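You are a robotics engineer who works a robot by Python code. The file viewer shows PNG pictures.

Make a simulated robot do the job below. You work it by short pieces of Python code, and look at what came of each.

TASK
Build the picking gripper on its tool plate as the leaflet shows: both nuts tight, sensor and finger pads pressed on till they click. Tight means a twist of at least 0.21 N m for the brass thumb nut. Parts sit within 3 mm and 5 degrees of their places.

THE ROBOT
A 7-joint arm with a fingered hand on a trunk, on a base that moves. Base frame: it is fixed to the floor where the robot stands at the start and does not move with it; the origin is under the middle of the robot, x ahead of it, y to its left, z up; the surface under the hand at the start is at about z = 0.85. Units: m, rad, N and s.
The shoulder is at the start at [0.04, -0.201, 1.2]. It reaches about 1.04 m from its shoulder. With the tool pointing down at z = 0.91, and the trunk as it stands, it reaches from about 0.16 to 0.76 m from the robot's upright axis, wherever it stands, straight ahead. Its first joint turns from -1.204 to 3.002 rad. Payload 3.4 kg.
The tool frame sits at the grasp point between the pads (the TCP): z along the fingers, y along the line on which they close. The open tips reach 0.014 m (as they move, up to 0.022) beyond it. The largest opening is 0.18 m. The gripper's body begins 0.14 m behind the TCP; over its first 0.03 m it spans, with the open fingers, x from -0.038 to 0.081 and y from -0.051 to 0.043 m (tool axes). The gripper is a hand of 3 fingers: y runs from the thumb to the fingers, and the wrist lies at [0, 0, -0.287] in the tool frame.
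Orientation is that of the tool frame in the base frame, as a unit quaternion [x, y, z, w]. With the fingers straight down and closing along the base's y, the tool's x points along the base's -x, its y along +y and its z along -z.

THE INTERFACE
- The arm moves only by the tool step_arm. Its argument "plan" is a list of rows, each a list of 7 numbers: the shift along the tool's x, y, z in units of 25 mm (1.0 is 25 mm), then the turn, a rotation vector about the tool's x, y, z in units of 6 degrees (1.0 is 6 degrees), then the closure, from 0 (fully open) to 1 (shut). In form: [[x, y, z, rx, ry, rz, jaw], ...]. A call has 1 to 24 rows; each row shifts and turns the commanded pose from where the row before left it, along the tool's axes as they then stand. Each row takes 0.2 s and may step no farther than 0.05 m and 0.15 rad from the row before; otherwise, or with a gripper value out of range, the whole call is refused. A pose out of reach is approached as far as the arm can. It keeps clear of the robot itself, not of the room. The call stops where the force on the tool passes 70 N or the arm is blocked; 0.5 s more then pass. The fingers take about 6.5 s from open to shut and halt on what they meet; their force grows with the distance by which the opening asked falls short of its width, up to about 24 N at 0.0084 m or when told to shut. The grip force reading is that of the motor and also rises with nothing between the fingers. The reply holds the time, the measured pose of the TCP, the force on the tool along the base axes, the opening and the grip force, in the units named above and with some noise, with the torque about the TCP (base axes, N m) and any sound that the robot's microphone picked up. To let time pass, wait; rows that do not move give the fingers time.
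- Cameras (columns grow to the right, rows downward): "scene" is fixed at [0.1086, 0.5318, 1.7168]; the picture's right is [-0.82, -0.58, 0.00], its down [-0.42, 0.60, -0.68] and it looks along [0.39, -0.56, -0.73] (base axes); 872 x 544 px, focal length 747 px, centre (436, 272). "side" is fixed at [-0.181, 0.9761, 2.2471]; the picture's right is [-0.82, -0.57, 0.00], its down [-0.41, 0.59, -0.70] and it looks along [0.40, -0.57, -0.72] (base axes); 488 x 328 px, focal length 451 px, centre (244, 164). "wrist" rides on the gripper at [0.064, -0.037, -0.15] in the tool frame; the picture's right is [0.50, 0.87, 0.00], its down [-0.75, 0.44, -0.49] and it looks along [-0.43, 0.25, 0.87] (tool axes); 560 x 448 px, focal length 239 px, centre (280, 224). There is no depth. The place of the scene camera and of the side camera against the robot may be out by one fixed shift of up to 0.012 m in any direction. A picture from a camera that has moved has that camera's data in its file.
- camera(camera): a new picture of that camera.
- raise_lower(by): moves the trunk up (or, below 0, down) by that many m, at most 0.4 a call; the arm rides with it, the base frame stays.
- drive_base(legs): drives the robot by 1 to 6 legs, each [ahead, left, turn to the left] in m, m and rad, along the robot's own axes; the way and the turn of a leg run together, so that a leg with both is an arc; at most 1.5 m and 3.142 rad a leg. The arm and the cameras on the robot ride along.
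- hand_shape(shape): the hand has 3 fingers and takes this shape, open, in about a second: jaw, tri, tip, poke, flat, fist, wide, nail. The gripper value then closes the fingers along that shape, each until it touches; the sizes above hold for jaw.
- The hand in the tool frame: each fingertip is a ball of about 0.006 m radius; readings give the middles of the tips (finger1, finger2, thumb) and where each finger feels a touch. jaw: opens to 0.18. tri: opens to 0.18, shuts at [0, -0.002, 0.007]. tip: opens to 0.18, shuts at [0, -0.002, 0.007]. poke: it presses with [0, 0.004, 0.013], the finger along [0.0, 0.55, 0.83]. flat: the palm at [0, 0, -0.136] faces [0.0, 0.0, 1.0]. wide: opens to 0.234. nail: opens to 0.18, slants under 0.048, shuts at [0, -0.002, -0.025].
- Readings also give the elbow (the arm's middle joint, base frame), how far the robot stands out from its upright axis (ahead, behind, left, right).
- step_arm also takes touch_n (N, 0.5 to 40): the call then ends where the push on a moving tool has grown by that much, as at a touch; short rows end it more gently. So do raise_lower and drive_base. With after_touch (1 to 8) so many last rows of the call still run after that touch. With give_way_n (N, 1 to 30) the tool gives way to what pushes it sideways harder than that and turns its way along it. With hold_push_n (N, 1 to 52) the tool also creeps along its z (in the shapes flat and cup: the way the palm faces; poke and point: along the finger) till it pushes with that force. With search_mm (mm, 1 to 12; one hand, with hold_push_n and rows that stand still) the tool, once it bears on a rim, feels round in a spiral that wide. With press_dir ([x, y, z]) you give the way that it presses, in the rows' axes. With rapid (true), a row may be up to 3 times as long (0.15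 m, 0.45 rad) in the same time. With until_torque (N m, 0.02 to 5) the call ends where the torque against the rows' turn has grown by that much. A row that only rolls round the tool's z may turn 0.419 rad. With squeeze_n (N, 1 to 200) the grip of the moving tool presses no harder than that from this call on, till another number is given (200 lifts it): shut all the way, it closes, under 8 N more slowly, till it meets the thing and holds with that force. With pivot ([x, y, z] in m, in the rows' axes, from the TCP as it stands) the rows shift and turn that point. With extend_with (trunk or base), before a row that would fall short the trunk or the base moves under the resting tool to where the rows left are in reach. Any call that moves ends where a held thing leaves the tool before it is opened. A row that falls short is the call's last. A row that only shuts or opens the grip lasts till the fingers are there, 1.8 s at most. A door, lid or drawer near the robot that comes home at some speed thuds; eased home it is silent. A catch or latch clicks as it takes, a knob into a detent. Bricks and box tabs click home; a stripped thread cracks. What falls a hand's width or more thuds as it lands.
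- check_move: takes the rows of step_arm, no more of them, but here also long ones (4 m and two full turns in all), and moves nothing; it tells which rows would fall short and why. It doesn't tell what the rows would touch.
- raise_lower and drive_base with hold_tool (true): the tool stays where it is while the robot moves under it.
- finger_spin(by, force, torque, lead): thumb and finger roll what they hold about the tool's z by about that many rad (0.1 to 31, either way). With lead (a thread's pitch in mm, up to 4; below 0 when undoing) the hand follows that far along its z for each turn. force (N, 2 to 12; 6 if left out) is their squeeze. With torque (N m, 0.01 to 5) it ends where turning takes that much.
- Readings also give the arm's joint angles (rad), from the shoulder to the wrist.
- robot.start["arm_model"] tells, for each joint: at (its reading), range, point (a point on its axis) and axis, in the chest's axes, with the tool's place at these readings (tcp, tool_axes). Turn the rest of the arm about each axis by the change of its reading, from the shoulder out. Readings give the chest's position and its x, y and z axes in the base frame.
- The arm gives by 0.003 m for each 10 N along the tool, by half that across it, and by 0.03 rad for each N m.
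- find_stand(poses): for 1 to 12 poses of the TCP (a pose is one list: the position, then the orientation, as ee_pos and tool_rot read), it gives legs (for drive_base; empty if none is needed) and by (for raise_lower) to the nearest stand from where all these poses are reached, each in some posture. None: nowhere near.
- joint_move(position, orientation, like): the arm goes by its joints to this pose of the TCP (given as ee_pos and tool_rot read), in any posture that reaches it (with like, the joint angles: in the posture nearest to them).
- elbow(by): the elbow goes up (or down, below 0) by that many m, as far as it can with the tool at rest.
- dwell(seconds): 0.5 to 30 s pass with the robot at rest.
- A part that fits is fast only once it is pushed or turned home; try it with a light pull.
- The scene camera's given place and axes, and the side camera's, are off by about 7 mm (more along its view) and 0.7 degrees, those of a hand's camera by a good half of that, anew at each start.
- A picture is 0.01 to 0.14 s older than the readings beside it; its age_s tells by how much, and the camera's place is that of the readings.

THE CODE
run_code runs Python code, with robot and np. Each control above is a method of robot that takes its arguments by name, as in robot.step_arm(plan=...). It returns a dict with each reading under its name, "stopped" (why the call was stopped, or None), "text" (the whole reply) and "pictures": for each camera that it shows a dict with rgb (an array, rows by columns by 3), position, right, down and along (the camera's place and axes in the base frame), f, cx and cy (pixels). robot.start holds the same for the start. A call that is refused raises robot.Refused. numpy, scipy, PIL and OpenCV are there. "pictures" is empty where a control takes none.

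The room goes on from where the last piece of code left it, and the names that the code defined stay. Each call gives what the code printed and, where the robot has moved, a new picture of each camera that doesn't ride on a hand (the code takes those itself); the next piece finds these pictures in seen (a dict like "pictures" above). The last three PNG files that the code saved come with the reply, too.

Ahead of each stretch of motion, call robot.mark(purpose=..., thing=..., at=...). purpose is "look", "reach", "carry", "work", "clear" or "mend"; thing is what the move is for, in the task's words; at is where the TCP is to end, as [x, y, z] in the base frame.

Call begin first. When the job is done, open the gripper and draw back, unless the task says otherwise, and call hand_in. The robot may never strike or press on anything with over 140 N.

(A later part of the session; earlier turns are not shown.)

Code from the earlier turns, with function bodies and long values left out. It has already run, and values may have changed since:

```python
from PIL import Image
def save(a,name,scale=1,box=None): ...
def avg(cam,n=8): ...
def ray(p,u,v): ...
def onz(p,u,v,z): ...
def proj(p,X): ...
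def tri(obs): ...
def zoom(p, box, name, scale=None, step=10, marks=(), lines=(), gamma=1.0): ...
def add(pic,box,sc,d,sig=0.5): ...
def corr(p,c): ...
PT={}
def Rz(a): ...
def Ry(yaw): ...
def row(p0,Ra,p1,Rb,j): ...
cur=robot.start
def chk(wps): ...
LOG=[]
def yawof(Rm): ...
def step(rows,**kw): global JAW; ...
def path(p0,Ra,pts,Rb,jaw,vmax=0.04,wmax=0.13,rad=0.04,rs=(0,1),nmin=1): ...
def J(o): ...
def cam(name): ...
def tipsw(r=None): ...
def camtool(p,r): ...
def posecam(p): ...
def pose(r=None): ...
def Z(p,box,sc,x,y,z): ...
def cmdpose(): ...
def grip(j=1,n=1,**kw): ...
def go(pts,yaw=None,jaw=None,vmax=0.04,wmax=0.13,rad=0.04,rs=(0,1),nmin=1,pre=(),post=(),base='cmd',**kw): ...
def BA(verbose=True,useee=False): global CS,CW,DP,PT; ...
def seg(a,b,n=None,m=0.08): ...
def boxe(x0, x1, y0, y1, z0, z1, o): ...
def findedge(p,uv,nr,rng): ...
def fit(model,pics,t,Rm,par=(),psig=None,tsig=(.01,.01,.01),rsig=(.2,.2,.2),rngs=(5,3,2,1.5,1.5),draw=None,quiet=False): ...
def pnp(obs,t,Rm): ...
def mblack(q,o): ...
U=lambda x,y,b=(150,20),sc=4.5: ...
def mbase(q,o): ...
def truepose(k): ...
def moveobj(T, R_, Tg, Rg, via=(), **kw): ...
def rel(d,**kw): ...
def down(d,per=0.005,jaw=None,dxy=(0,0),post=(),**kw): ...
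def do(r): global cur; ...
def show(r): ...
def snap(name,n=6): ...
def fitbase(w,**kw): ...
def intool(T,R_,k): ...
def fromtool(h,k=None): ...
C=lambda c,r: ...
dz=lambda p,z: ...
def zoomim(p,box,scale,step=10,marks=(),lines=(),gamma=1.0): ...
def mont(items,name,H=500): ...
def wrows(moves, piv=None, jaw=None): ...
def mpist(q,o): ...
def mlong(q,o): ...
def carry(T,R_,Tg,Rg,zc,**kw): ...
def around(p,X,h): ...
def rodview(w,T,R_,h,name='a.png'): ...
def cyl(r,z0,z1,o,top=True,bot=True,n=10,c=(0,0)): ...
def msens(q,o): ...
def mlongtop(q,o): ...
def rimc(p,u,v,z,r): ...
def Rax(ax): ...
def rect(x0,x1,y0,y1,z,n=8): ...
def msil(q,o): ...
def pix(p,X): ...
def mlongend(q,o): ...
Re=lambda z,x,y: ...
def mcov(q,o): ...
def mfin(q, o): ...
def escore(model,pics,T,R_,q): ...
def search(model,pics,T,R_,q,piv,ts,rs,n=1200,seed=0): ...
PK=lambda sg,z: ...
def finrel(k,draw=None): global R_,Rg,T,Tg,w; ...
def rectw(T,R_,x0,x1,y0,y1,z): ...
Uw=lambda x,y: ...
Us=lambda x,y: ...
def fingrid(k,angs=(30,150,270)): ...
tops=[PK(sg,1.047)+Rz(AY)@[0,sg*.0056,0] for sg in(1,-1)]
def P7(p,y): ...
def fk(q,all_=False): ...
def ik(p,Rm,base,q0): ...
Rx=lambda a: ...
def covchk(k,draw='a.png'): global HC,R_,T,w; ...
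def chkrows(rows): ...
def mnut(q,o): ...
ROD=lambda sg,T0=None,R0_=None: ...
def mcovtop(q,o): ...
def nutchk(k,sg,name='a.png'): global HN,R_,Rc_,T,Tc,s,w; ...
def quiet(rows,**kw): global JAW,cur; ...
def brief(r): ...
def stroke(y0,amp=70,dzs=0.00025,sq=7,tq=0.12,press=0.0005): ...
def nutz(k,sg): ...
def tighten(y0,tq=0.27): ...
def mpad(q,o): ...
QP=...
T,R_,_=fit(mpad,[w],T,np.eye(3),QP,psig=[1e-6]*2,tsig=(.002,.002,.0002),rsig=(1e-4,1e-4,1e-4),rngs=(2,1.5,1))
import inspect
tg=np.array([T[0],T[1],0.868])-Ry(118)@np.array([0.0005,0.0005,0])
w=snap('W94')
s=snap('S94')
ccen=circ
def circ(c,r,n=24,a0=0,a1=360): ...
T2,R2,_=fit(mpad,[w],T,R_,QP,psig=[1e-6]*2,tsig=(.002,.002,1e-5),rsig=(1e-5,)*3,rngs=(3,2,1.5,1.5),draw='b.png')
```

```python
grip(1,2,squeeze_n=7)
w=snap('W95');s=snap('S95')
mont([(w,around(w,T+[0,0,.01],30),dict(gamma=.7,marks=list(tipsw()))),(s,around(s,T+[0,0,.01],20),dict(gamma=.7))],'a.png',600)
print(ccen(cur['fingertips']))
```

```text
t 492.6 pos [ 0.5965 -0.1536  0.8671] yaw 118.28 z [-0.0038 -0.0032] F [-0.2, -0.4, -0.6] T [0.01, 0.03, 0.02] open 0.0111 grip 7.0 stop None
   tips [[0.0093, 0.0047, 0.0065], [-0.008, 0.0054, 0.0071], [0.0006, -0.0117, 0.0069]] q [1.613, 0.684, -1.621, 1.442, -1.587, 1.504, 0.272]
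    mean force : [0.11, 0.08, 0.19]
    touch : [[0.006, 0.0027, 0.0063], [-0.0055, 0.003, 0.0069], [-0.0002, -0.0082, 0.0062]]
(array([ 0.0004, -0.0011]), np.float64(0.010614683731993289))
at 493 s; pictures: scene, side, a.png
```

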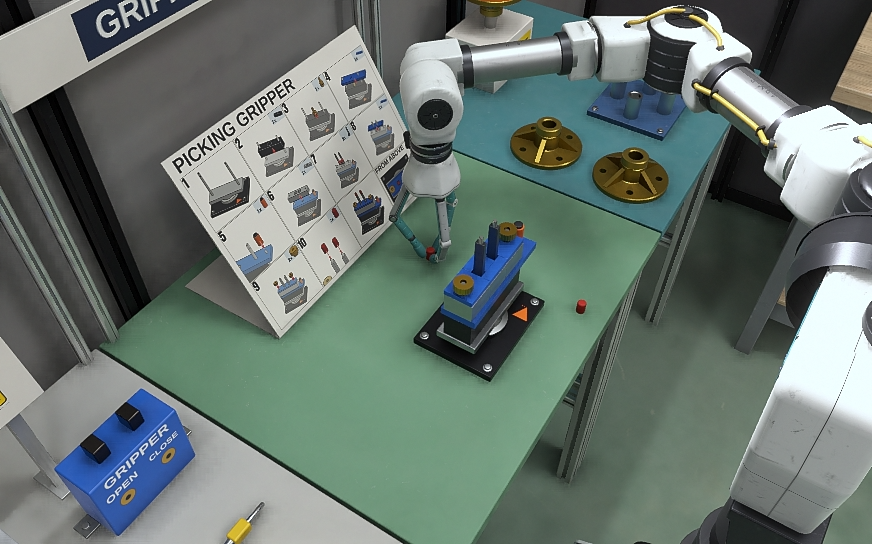

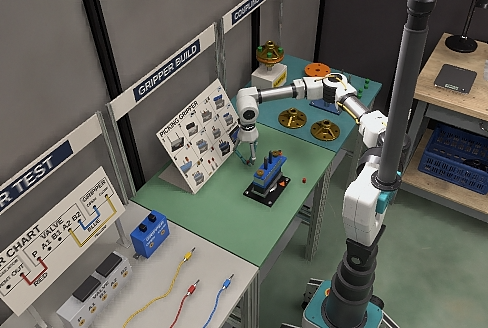

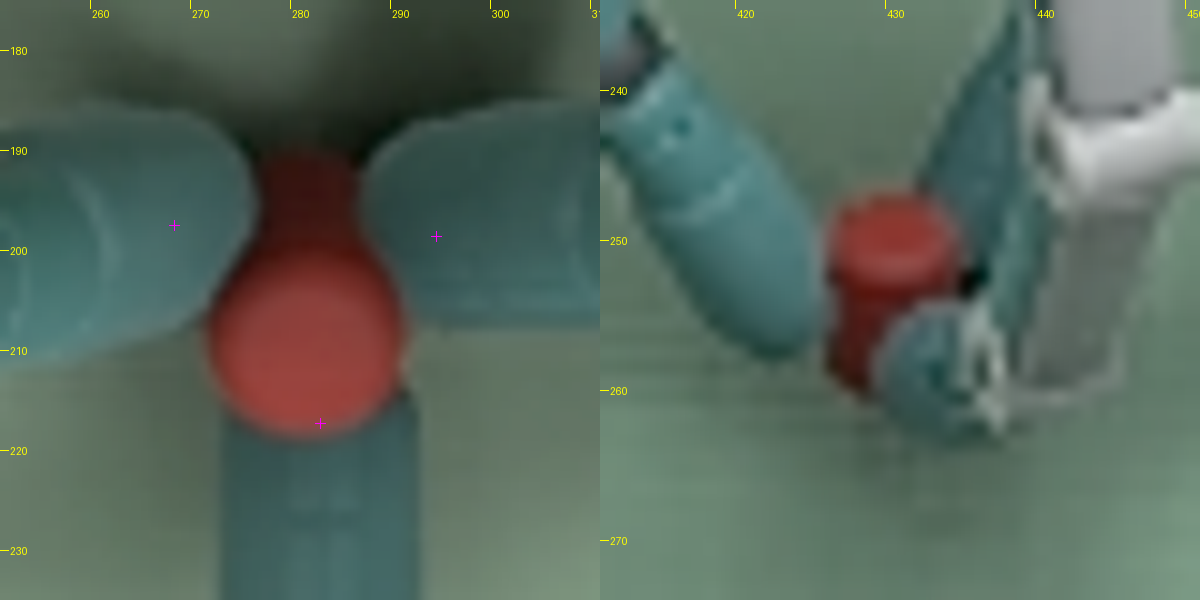

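```python
pin=tops[0]+[0.0007,0.0004,0]
tg=pin+[0,0,0.017+0.009]-Ry(148)@np.array([0.0005,-0.0008,0]);print(tg)
r=chk([((0.5965,-0.1536,1.0),125),((0.56,-0.13,1.10),135),((tg[0],tg[1],1.10),148),(tg,148)])
```

```text
[ 0.4568 -0.0668  1.073 ]
every row is in reach
fingertips at the last pose, as now bent (base frame): [[0.462, -0.074, 1.066], [0.447, -0.065, 1.066], [0.463, -0.055, 1.066]]
at 493 s; pictures: scene, side
```

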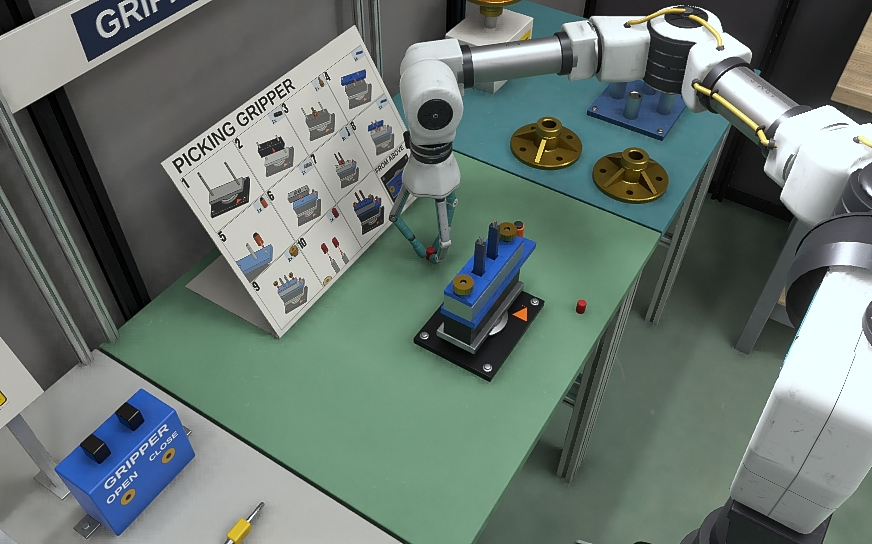

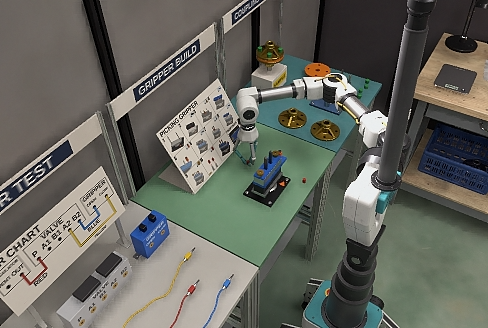

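```python
tg[2]=1.086
robot.mark(purpose='carry',thing='first finger pad',at=[float(tg[0]),float(tg[1]),1.066])
go([(None,None,0.93),(0.575,-0.14,1.06),(0.52,-0.106,1.105),(tg[0]+0.008,tg[1]-0.005,1.10),tg],148,vmax=0.03,rs=(0.1,0.9),squeeze_n=12)
w=snap('W96');s=snap('S96')
p=pose()[0]
mont([(w,around(w,p+[0,0,-.02],35),dict(gamma=.7,marks=[pin])),(s,around(s,p+[0,0,-.025],30),dict(gamma=.7,marks=[pin]))],'a.png',700)
print(ccen(cur['fingertips']))
```

```text
t 495.9 pos [ 0.4562 -0.0687  1.087 ] yaw 148.00 z [-0.0024  0.0026] F [-0.7, 0.5, -0.7] T [-0.03, -0.01, -0.01] open 0.011 grip 12.1 stop None
   tips [[0.0079, 0.0051, 0.0069], [-0.0083, 0.0045, 0.0069], [0.0006, -0.0117, 0.0069]] q [1.958, 0.627, -1.503, 1.772, -1.264, 1.763, 0.176]
    touch : [[0.0065, 0.0014, 0.0068], [-0.0054, 0.0016, 0.0056], [-0.0002, -0.0079, 0.0065]]
   err mm [-0.581  -1.9107  1.    ]
(array([ 0.    , -0.0015]), np.float64(0.010248514938976997))
at 496 s; pictures: scene, side, a.png
```

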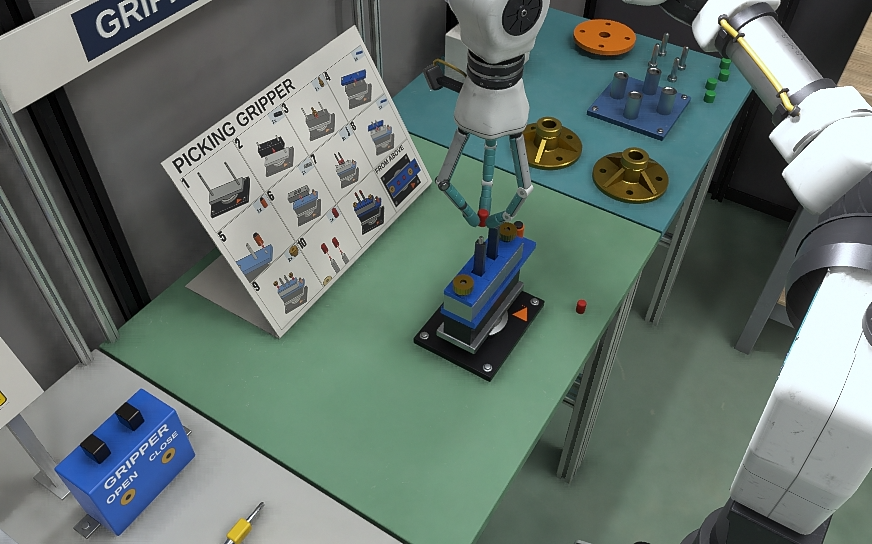

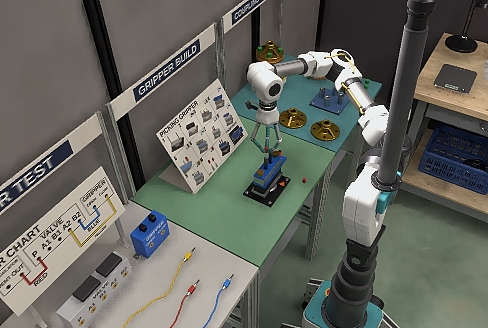

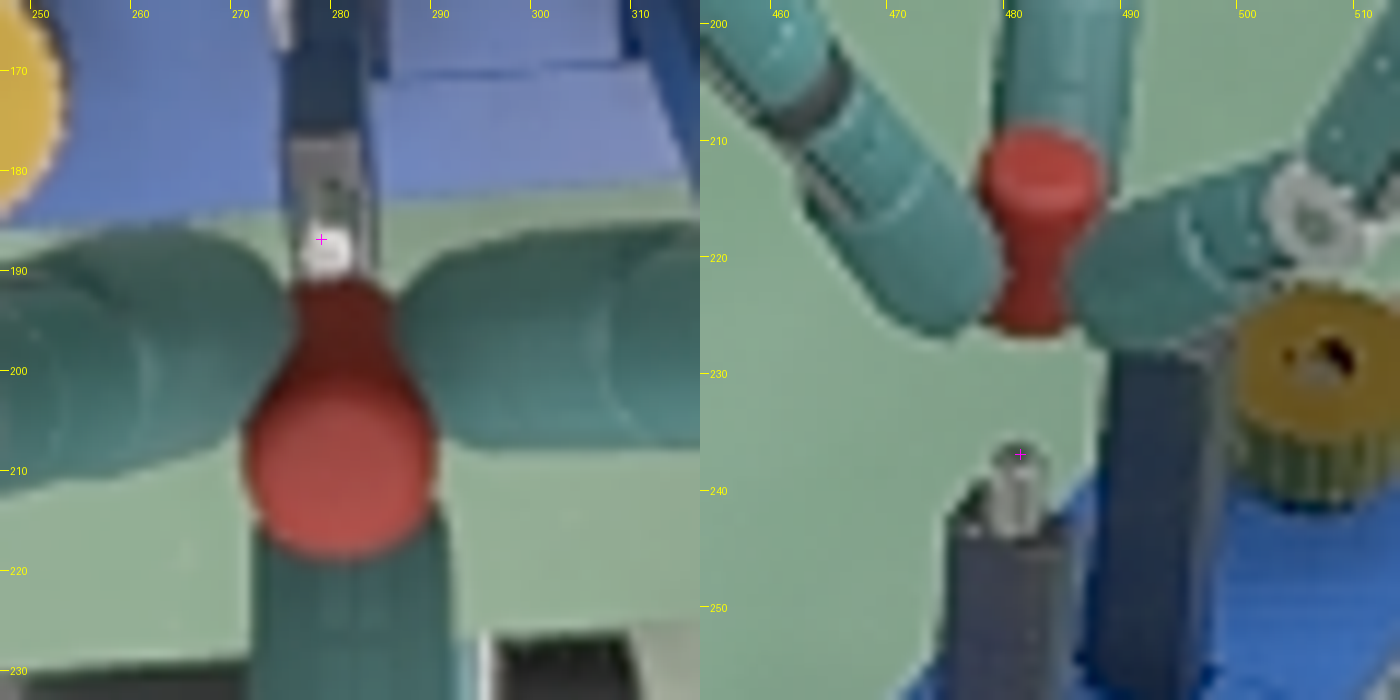

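```python
def mpadv(q,o):
    r,h=q[0],q[1];a=np.degrees(np.arctan2(o[1],o[0]))
    return [circ((0,0,h),r,24,a+95,a+265),circ((0,0,0),r,12,a-30,a+30)]
# reference: standing pad
for k in ['W94']:
    Tr,Rr,qr=fit(mpadv,[cam(k)],T2,np.eye(3),QP,psig=[3e-4,1e-3],tsig=(.002,.002,1e-5),rsig=(1e-5,)*3,rngs=(2,1.5,1.5))
Tn=np.r_[PT['padN'][:2],0.8502]
Tr2,Rr2,qr2=fit(mpadv,[cam('S96')],Tn,np.eye(3),QP,psig=[3e-4,1e-3],tsig=(.002,.002,1e-5),rsig=(1e-5,)*3,rngs=(2,1.5,1.5))
T0=pose()[0]+pose()[1]@np.array([0.0005,-0.001,0.0169])
Tw,Rw,_=fit(mpadv,[w],T0,np.eye(3),qr,psig=[1e-6]*2,tsig=(.003,.003,1e-5),rsig=(.1,.1,1e-5),rngs=(2,1.5,1.5),draw='b.png')
Ts,Rs,_=fit(mpadv,[s],T0,np.eye(3),qr2,psig=[1e-6]*2,tsig=(.003,.003,1e-5),rsig=(.1,.1,1e-5),rngs=(2,1.5,1.5),draw='c.png')
Tb,Rb,_=fit(mpadv,[w,s],T0,np.eye(3),qr,psig=[1e-6]*2,tsig=(.003,.003,1e-3),rsig=(.1,.1,1e-5),rngs=(2,1.5,1.5))
print(T0,Rw[:,2],Rs[:,2],Rb[:,2])
print('pin wrist',onz(w,(279.6,188.0),1.047) if True else None)
print('pin scene',onz(s,(481.3,237.7),1.047))
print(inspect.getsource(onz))
fitbase(w)
```

```text
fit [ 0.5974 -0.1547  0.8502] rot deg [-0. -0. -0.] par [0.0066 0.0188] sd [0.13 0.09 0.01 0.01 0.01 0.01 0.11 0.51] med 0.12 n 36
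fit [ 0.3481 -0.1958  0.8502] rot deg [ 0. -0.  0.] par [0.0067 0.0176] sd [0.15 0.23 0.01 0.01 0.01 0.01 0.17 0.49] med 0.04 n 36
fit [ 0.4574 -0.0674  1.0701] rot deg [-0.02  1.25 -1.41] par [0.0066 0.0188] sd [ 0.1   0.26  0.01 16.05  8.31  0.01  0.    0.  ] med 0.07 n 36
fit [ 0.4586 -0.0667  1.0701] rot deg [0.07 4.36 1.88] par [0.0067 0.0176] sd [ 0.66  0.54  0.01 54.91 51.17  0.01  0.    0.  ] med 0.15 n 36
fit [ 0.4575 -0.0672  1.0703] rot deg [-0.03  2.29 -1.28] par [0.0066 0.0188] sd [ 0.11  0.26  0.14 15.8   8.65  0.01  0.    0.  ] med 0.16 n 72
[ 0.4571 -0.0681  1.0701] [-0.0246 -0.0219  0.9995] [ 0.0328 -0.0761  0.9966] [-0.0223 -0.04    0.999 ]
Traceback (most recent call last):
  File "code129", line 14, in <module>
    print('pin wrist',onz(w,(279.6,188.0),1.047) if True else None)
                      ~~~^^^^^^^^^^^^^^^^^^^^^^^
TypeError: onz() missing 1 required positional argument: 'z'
at 496 s; pictures: b.png, c.png
```

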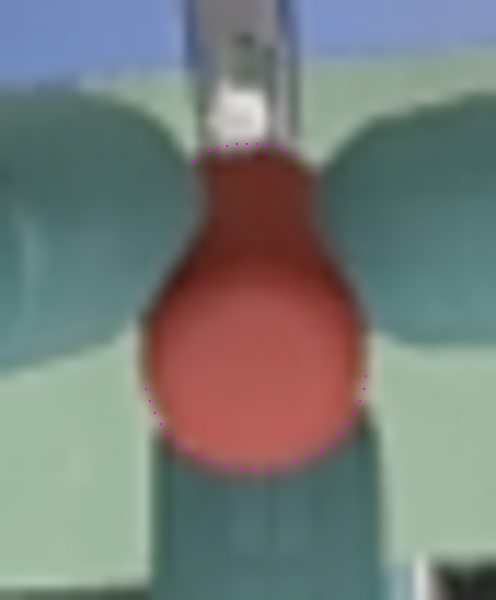

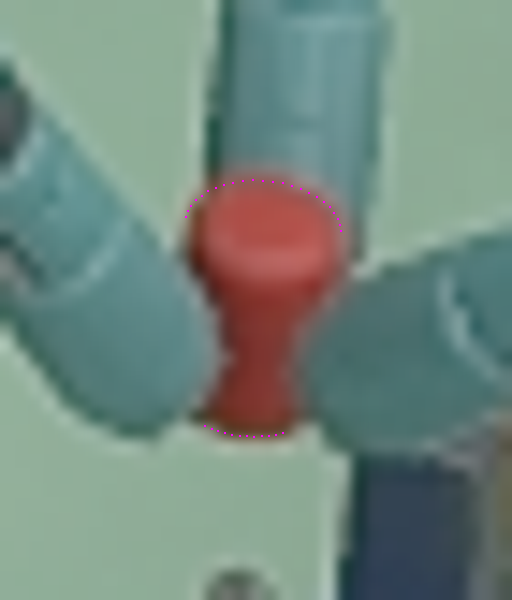

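```python
def mpin(q,o): return [circ((0,0,0),q[0],20)]
Pw,_,qq=fit(mpin,[w],onz(w,279.6,188.0,1.047),np.eye(3),[0.0023],psig=[3e-4],tsig=(.002,.002,1e-5),rsig=(1e-5,)*3,rngs=(1.5,1.5),draw='b.png')
for z in [1.045,1.046,1.047,1.048]:
    print(z,'pin wrist',onz(w,*proj(w,Pw),z),'pin scene',onz(s,481.3,237.7,z))
Tw0,_,_=fit(mpadv,[w],T0,np.eye(3),qr,psig=[1e-6]*2,tsig=(.003,.003,1e-5),rsig=(1e-5,)*3,rngs=(2,1.5,1.5))
Ts0,_,_=fit(mpadv,[s],T0,np.eye(3),qr2,psig=[3e-4,1e-3],tsig=(.003,.003,1e-5),rsig=(1e-5,)*3,rngs=(2,1.5,1.5))
fitbase(w)
mont([(s,around(s,pin,10),dict(gamma=.8,marks=[Pw,Pw-[0,0,.01]])),(w,around(w,pin,12),dict(gamma=1.,marks=[Pw,Pw-[0,0,.01]]))],'a.png',700)
```

```text
fit [ 0.4564 -0.0669  1.047 ] rot deg [0. 0. 0.] par [0.0021] sd [0.09 0.09 0.01 0.01 0.01 0.01 0.06] med 0.12 n 20
1.045 pin wrist [ 0.4556 -0.0669  1.045 ] pin scene [ 0.4581 -0.0669  1.045 ]
1.046 pin wrist [ 0.456  -0.0669  1.046 ] pin scene [ 0.4576 -0.0661  1.046 ]
1.047 pin wrist [ 0.4564 -0.0669  1.047 ] pin scene [ 0.4571 -0.0652  1.047 ]
1.048 pin wrist [ 0.4568 -0.0669  1.048 ] pin scene [ 0.4566 -0.0643  1.048 ]
fit [ 0.4571 -0.0678  1.0701] rot deg [-0.  0. -0.] par [0.0066 0.0188] sd [0.06 0.07 0.01 0.01 0.01 0.01 0.   0.  ] med 0.12 n 35
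fit [ 0.4586 -0.067   1.0701] rot deg [-0.  0. -0.] par [0.0066 0.0185] sd [0.16 0.21 0.01 0.01 0.01 0.01 0.16 0.4 ] med 0.06 n 36
base seen off by mm [-1.23 -1.5  -0.01]
at 496 s; pictures: b.png, a.png
```

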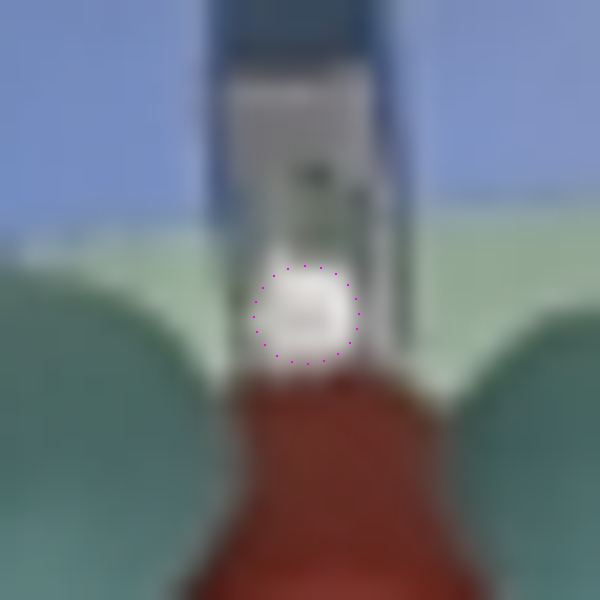

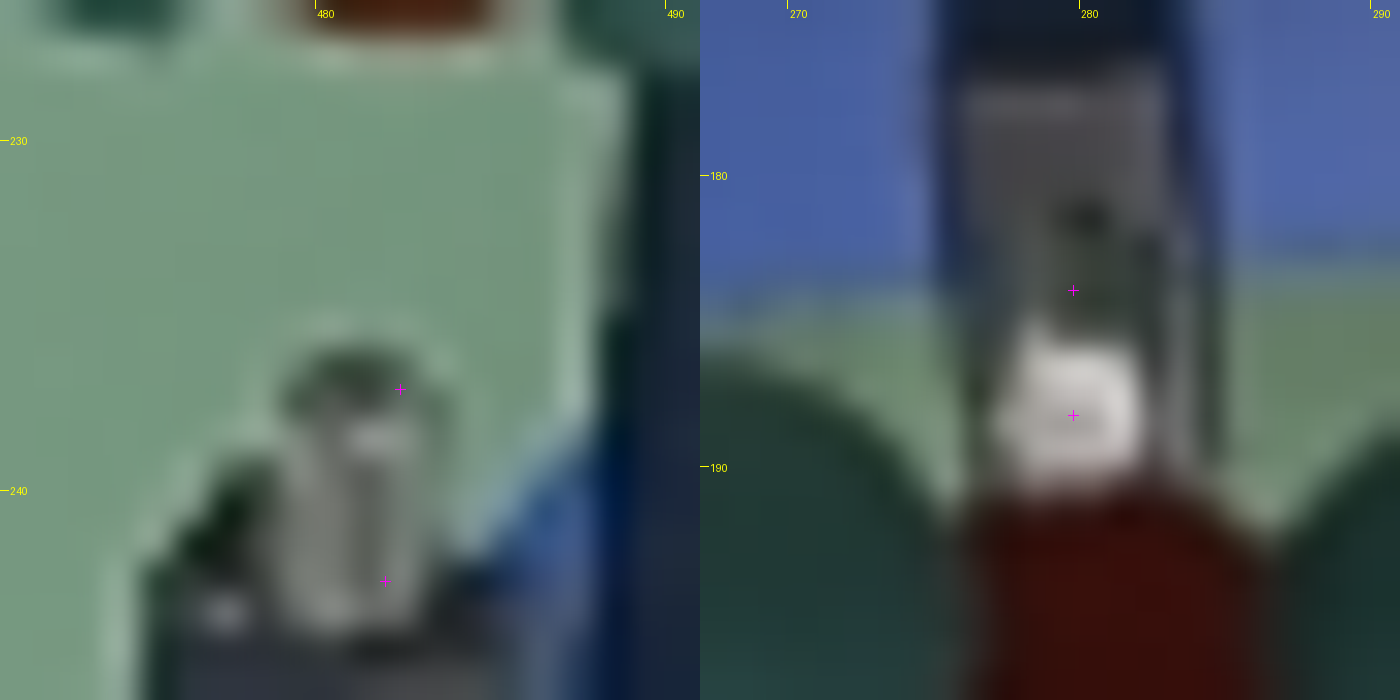

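```python
want=np.array([0.4553,-0.0678])
go((want[0]+0.0004,want[1]+0.0012,1.0668),148,vmax=0.008)
w=snap('W97');s=snap('S97')
def padpin(w,s,pin,hz=0.0169):
    p,Rm=pose();T0=p+Rm@np.array([0.0003,-0.0012,hz])
    Tw0,_,_=fit(mpadv,[w],T0,np.eye(3),qr,psig=[1e-6]*2,tsig=(.003,.003,1e-5),rsig=(1e-5,)*3,rngs=(2,1.5,1.5))
    Ts0,_,_=fit(mpadv,[s],T0+[.001,.001,0],np.eye(3),qr2,psig=[3e-4,1e-3],tsig=(.003,.003,1e-5),rsig=(1e-5,)*3,rngs=(2,1.5,1.5))
    fitbase(w)
    mont([(w,around(w,p+[0,0,-.02],30),dict(gamma=.7,lines=[[Tw0,Tw0-[0,0,.06]]])),(s,around(s,p+[0,0,-.02],20),dict(gamma=.7,lines=[[Ts0,Ts0-[0,0,.02]]]))],'a.png',700)
    return Tw0,Ts0
Tw0,Ts0=padpin(w,s,pin)
print('want-meas',(want-pose()[0][:2])*1000,'scene lateral',(np.array([0.4571,-0.0652])-Ts0[:2])@[.865,.5]*1000)
```

```text
t 497.0 pos [ 0.4549 -0.0662  1.0681] yaw 147.89 z [-0.0041  0.0034] F [0.3, 0.3, -0.9] T [-0.01, 0.0, -0.02] open 0.0111 grip 11.9 stop None
   tips [[0.0079, 0.0051, 0.0069], [-0.0083, 0.0045, 0.0069], [-0.0002, -0.0128, 0.0054]] q [1.929, 0.634, -1.513, 1.796, -1.29, 1.737, 0.187]
    touch : [[0.0056, 0.0028, 0.0064], [-0.0053, 0.0013, 0.0057], [0.0006, -0.0076, 0.007]]
   err mm [-0.8  0.4  1.3]
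fit [ 0.4558 -0.0654  1.0512] rot deg [ 0.  0. -0.] par [0.0066 0.0188] sd [0.07 0.07 0.01 0.01 0.01 0.01 0.   0.  ] med 0.09 n 31
fit [ 0.4573 -0.0651  1.0512] rot deg [ 0. -0.  0.] par [0.0066 0.0185] sd [0.16 0.22 0.01 0.01 0.01 0.01 0.16 0.41] med 0.09 n 36
base seen off by mm [-1.91  0.05 -0.02]
want-meas [ 0.4 -1.6] scene lateral -0.2421768937595009
at 497 s; pictures: scene, side, a.png
```

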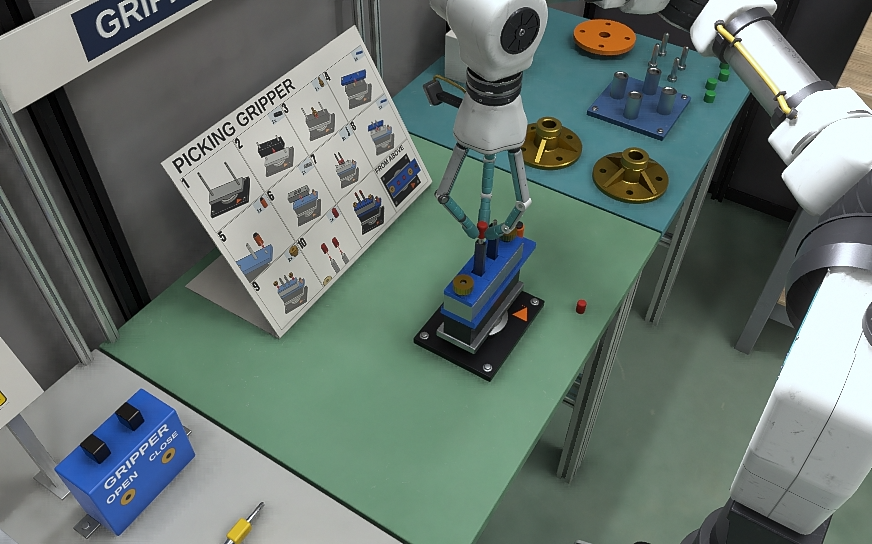

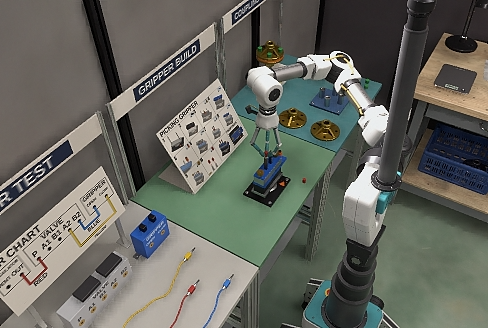

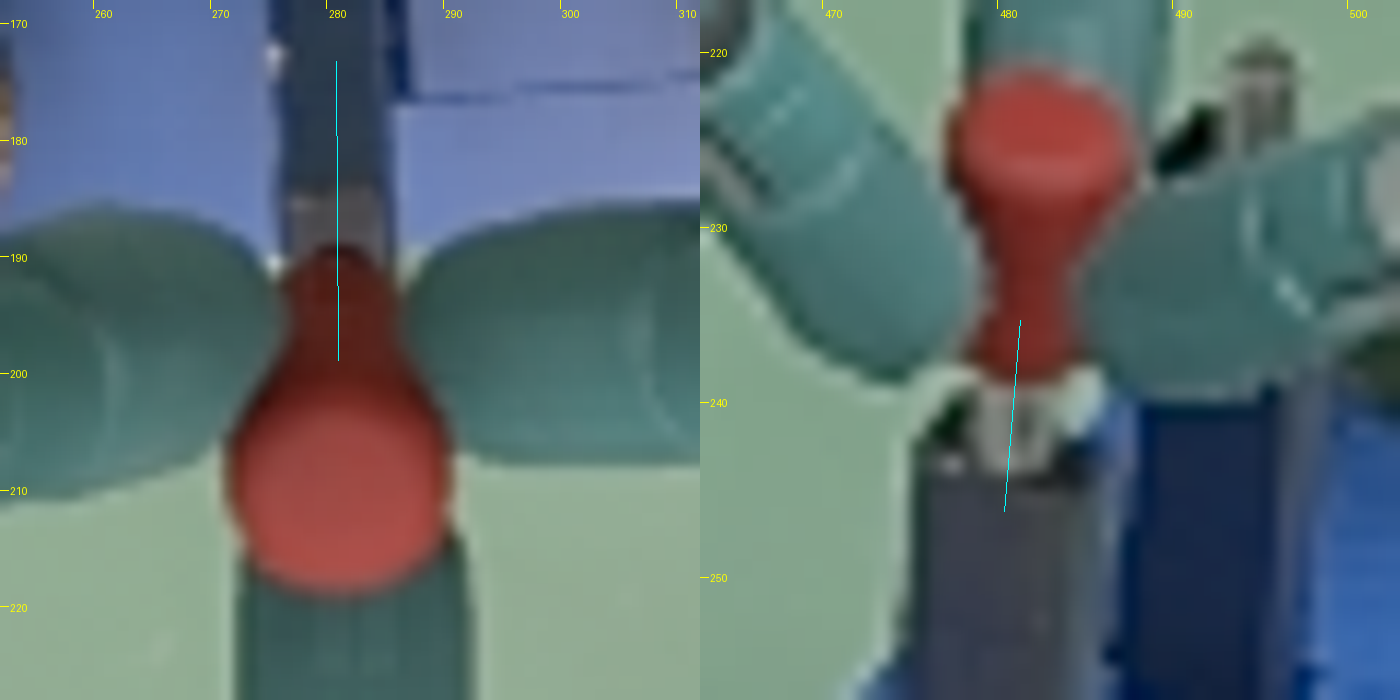

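```python
p=pose()[0]
robot.mark(purpose='work',thing='first finger pad',at=[float(p[0]),float(p[1]),1.054])
r=step(wrows([(0,0,-0.0015)]*12),touch_n=5)
w=snap('W98');s=snap('S98')
Tw0,Ts0=padpin(w,s,pin)
```

```text
t 499.9 pos [ 0.4556 -0.0665  1.0548] yaw 148.01 z [ 0.0014 -0.0009] F [-0.1, 0.5, 1.1] T [0.0, 0.02, 0.0] open 0.0116 grip 12.6 stop stopped in row 12: the force on the tool changed by as much as was asked; the commanded pose now lies on the row's line, as far along as the tool got
   tips [[0.0087, 0.0032, 0.0071], [-0.0083, 0.0045, 0.0069], [-0.0005, -0.0119, 0.0074]] q [1.911, 0.637, -1.522, 1.812, -1.311, 1.723, 0.194]
    touch : [[0.006, 0.0018, 0.0062], [-0.0038, 0.0014, 0.0063], [0.0002, -0.0084, 0.006]]
    heard : snap
fit [ 0.4566 -0.0653  1.0379] rot deg [ 0. -0. -0.] par [0.0066 0.0188] sd [0.07 0.08 0.01 0.01 0.01 0.01 0.   0.  ] med 0.21 n 33
fit [ 0.4576 -0.0652  1.0379] rot deg [ 0.  0. -0.] par [0.0067 0.0185] sd [0.17 0.21 0.01 0.01 0.01 0.01 0.17 0.42] med 0.06 n 36
base seen off by mm [-0.6   0.42 -0.02]
at 500 s; pictures: scene, side, a.png
```

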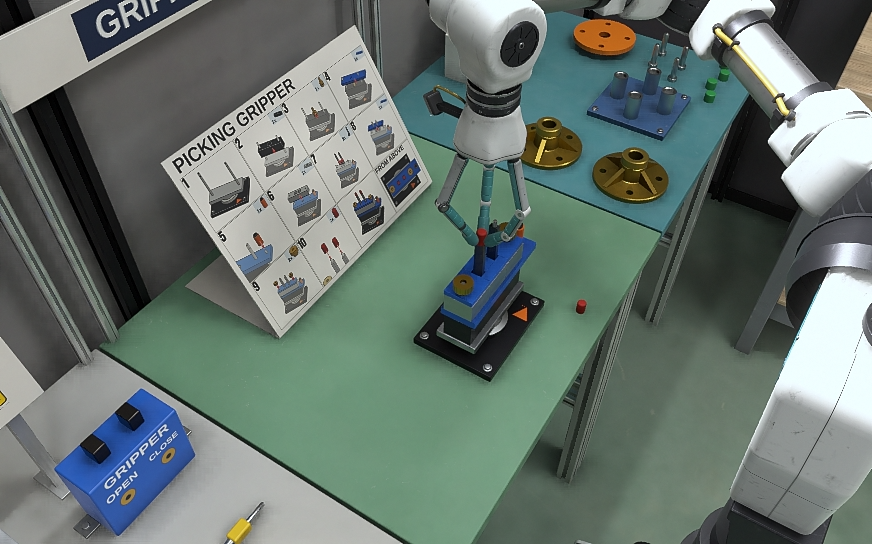

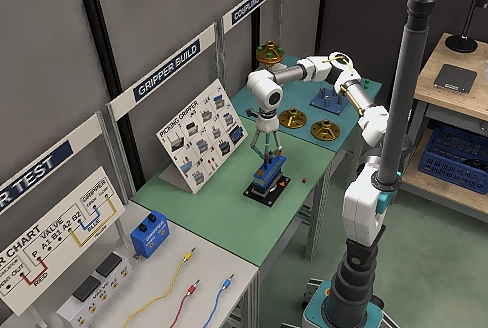

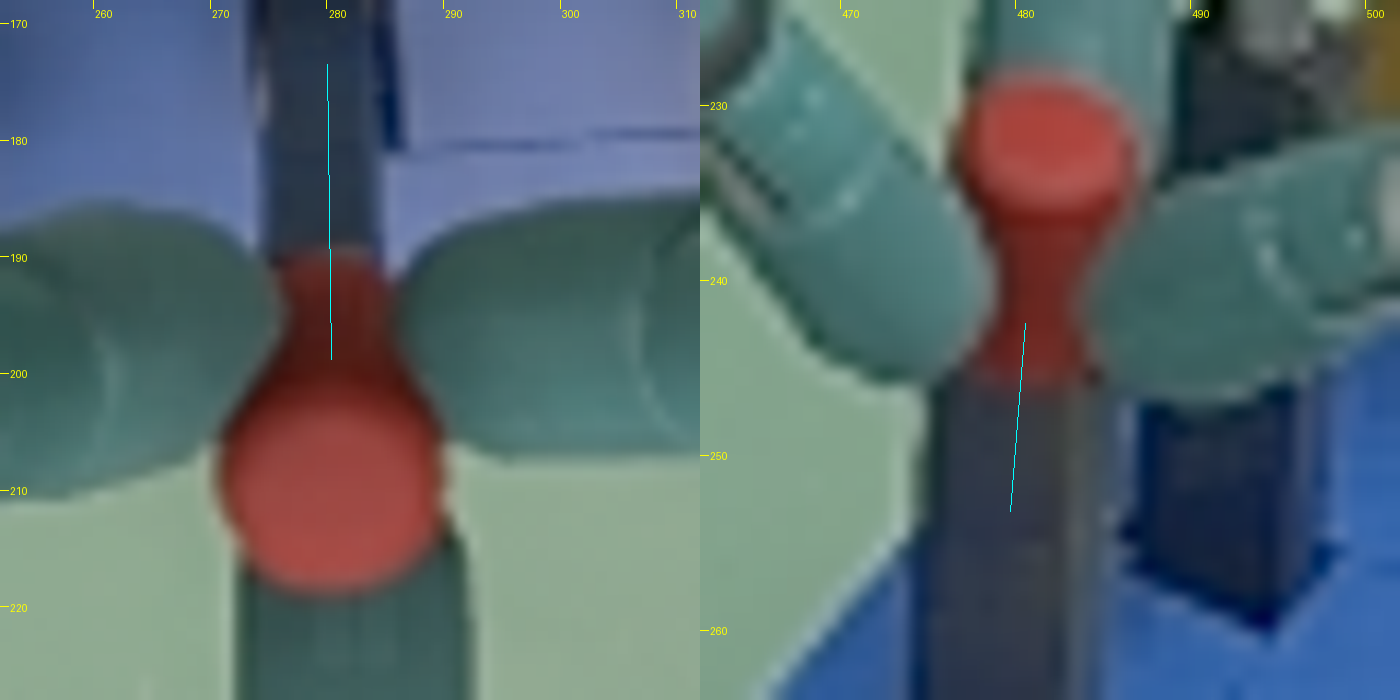

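```python
r=step(wrows([(0,0,0.001)]*3+[(0,0,0)]*2))
s=snap('S99');w=snap('W99')
Tw0,Ts0=padpin(w,s,pin)
```

```text
t 500.9 pos [ 0.4569 -0.0673  1.0555] yaw 147.96 z [ 0.0001 -0.0026] F [-0.2, -0.1, -3.6] T [-0.04, -0.03, 0.0] open 0.011 grip 11.7 stop None
   tips [[0.0087, 0.0032, 0.0071], [-0.0083, 0.0045, 0.0069], [-0.0005, -0.0119, 0.0074]] q [1.913, 0.634, -1.522, 1.81, -1.309, 1.724, 0.195]
    mean force : [-0.18, -0.45, -3.29]
    touch : [[0.0062, 0.0023, 0.0059], [-0.005, 0.0014, 0.006], [-0.0004, -0.0085, 0.0065]]
fit [ 0.4581 -0.066   1.0386] rot deg [-0. -0. -0.] par [0.0066 0.0188] sd [0.08 0.07 0.01 0.01 0.01 0.01 0.   0.  ] med 0.2 n 35
fit [ 0.4574 -0.0645  1.0386] rot deg [ 0.  0. -0.] par [0.0067 0.0186] sd [0.16 0.21 0.01 0.01 0.01 0.01 0.16 0.41] med 0.06 n 36
base seen off by mm [ 0.3  -0.22 -0.1 ]
at 501 s; pictures: scene, side, a.png
```

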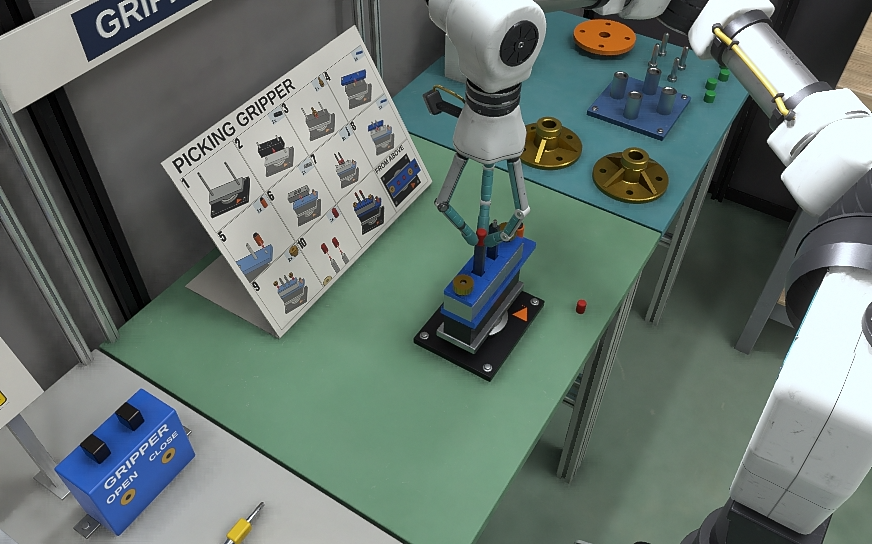

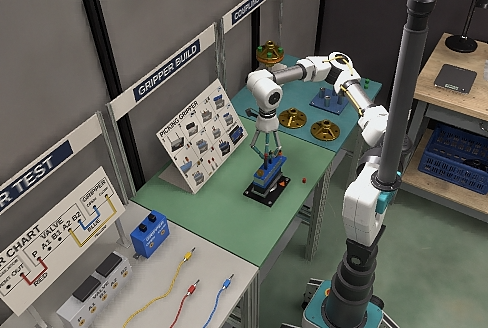

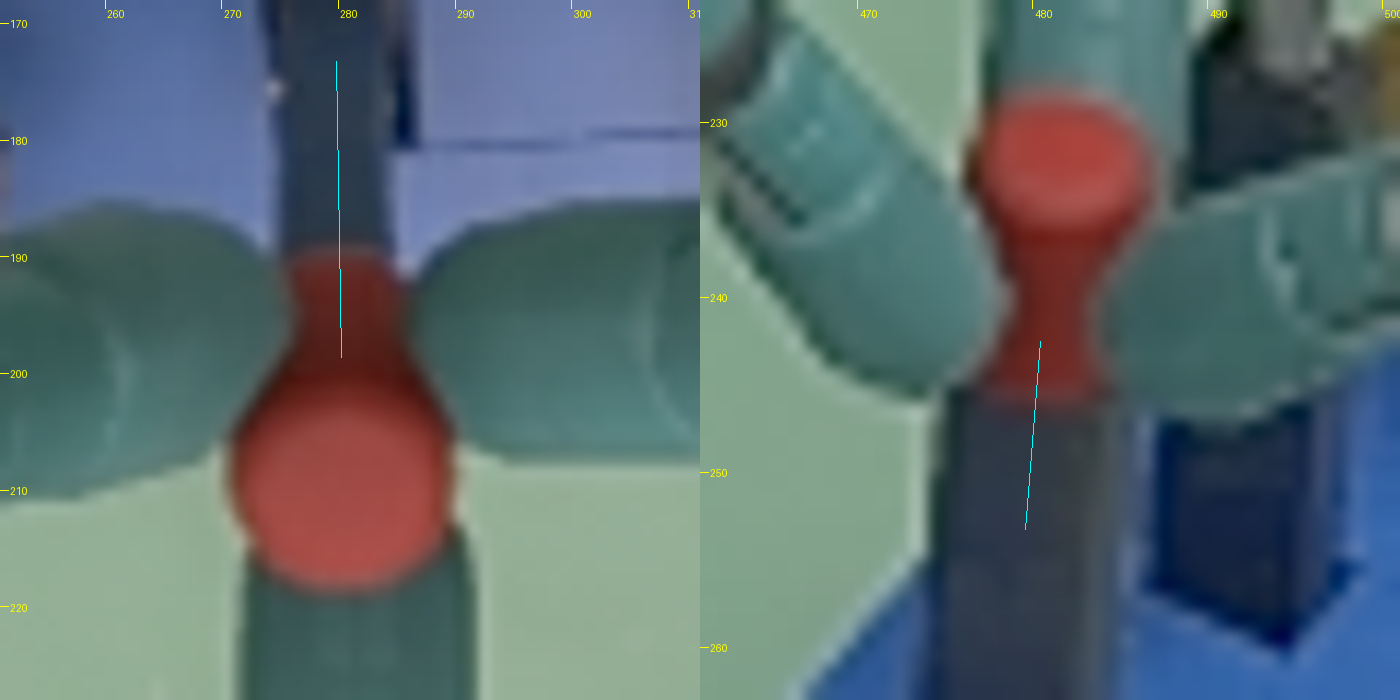

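```python
p=pose()[0]
robot.mark(purpose='clear',thing='first finger pad',at=[float(p[0]),float(p[1]),1.10])
rows=wrows([(0,0,-0.002)])+[[0,0,0,0,0,0,J(0.027)]]
r=step(rows,squeeze_n=200)
Tn=np.array([0.3485,-0.1965,0.8502])
r=chk([((p[0],p[1],1.10),148),((0.36,-0.17,1.09),130),((Tn[0],Tn[1],1.0),120),((Tn[0],Tn[1],0.868),120)])
s=snap('S100');w=snap('W100')
mont([(w,around(w,p+[0,0,-.02],40),dict(gamma=.7)),(s,around(s,p+[0,0,-.02],30),dict(gamma=.7))],'a.png',600)
```

```text
t 502.3 pos [ 0.4566 -0.0675  1.0553] yaw 147.97 z [ 0.0009 -0.0017] F [-0.5, -0.1, 0.1] T [0.03, 0.01, 0.0] open 0.0269 grip 0.1 stop None
   tips [[0.0166, 0.0088, 0.0067], [-0.0174, 0.0094, 0.0069], [-0.0004, -0.0202, 0.0069]] q [1.911, 0.635, -1.522, 1.812, -1.311, 1.724, 0.195]
every row is in reach
fingertips at the last pose, as now bent (base frame): [[0.348, -0.214, 0.86], [0.331, -0.185, 0.86], [0.365, -0.185, 0.86]]
at 502 s; pictures: scene, side, a.png
```

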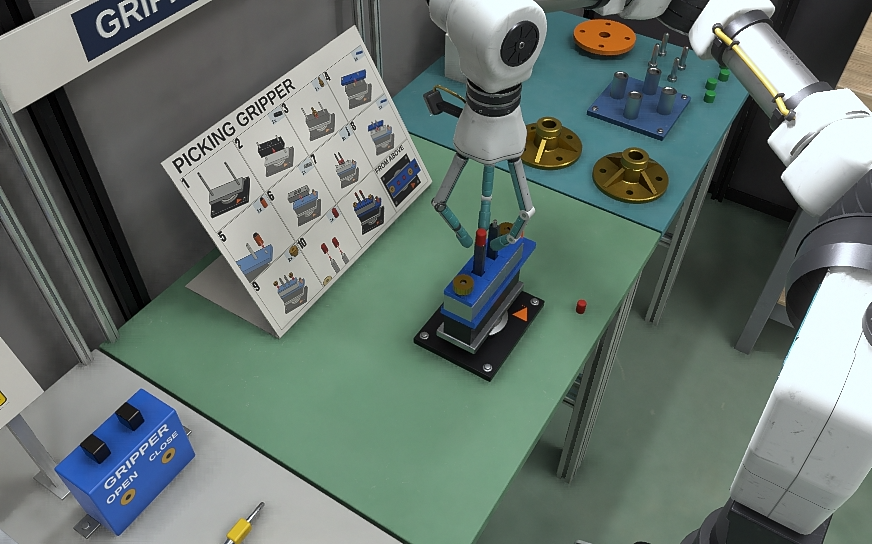

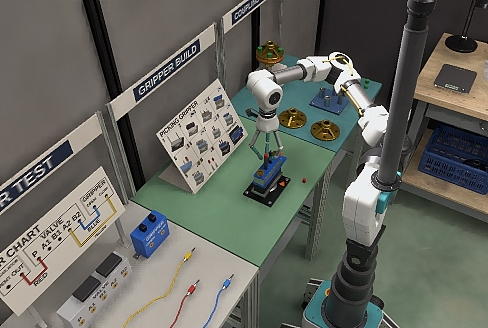

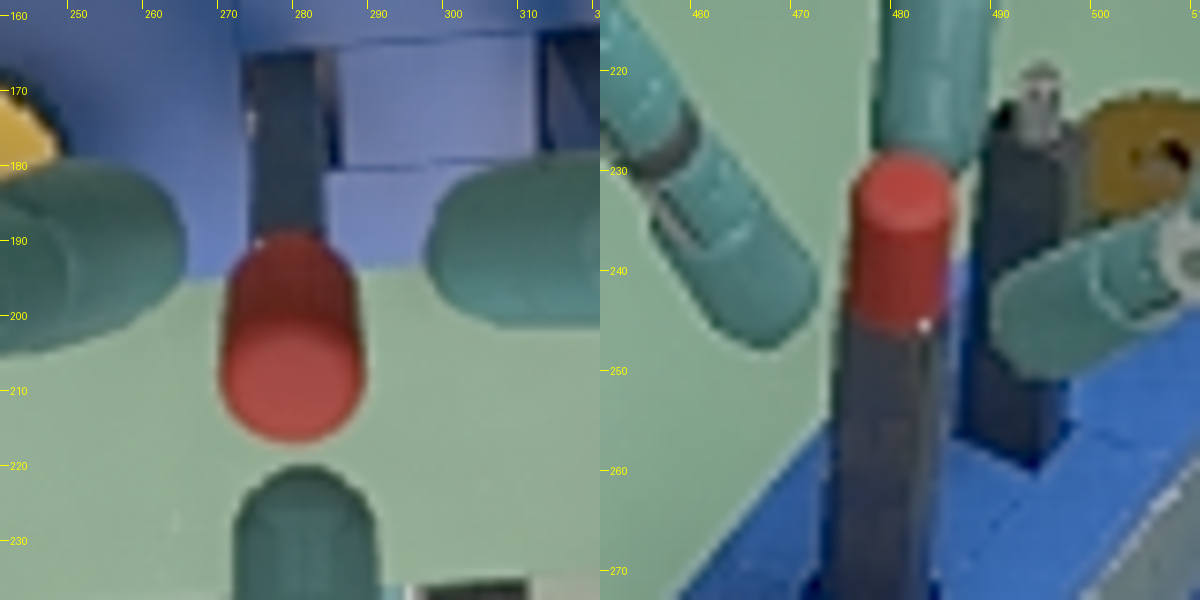

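```python
robot.mark(purpose='reach',thing='second finger pad',at=[float(Tn[0]),float(Tn[1]),0.868])
go([(None,None,1.105),(0.40,-0.13,1.11),(0.352,-0.19,1.06),(Tn[0],Tn[1],0.98),(Tn[0],Tn[1],0.897)],120,vmax=0.035,rad=0.025,rs=(0.15,0.7))
w=snap('W101');s=snap('S101')
T3,_,_=fit(mpad,[w],Tn,np.eye(3),QP,psig=[1e-6]*2,tsig=(.003,.003,1e-5),rsig=(1e-5,)*3,rngs=(3,2,1.5,1.5),draw='b.png')
print(intool(T3,np.eye(3),'W101')[0],ccen(cur['fingertips']));fitbase(w)
Image.fromarray(w['rgb'].astype(np.uint8)).resize((840,672),Image.BICUBIC).save('w.png')
```

```text
t 505.4 pos [ 0.3478 -0.1968  0.8975] yaw 120.11 z [0.0008 0.0033] F [-0.4, 0.2, 0.1] T [0.01, 0.04, 0.0] open 0.027 grip 0.1 stop None
   tips [[0.0162, 0.0102, 0.0067], [-0.0177, 0.009, 0.007], [0.0003, -0.0204, 0.0084]] q [1.712, 1.121, -1.674, 2.29, -1.573, 1.524, 0.648]
   err mm [-0.7 -0.3  0.5]
fit [ 0.3469 -0.1967  0.8502] rot deg [ 0. -0. -0.] par [0.0067 0.0175] sd [0.06 0.05 0.01 0.01 0.01 0.01 0.   0.  ] med 0.1 n 64
[-0.0004  0.0009  0.0473] (array([-0.0004, -0.0006]), np.float64(0.019800626245626493))
base seen off by mm [-0.03 -0.69  0.01]
at 505 s; pictures: scene, side, b.png, w.png
```

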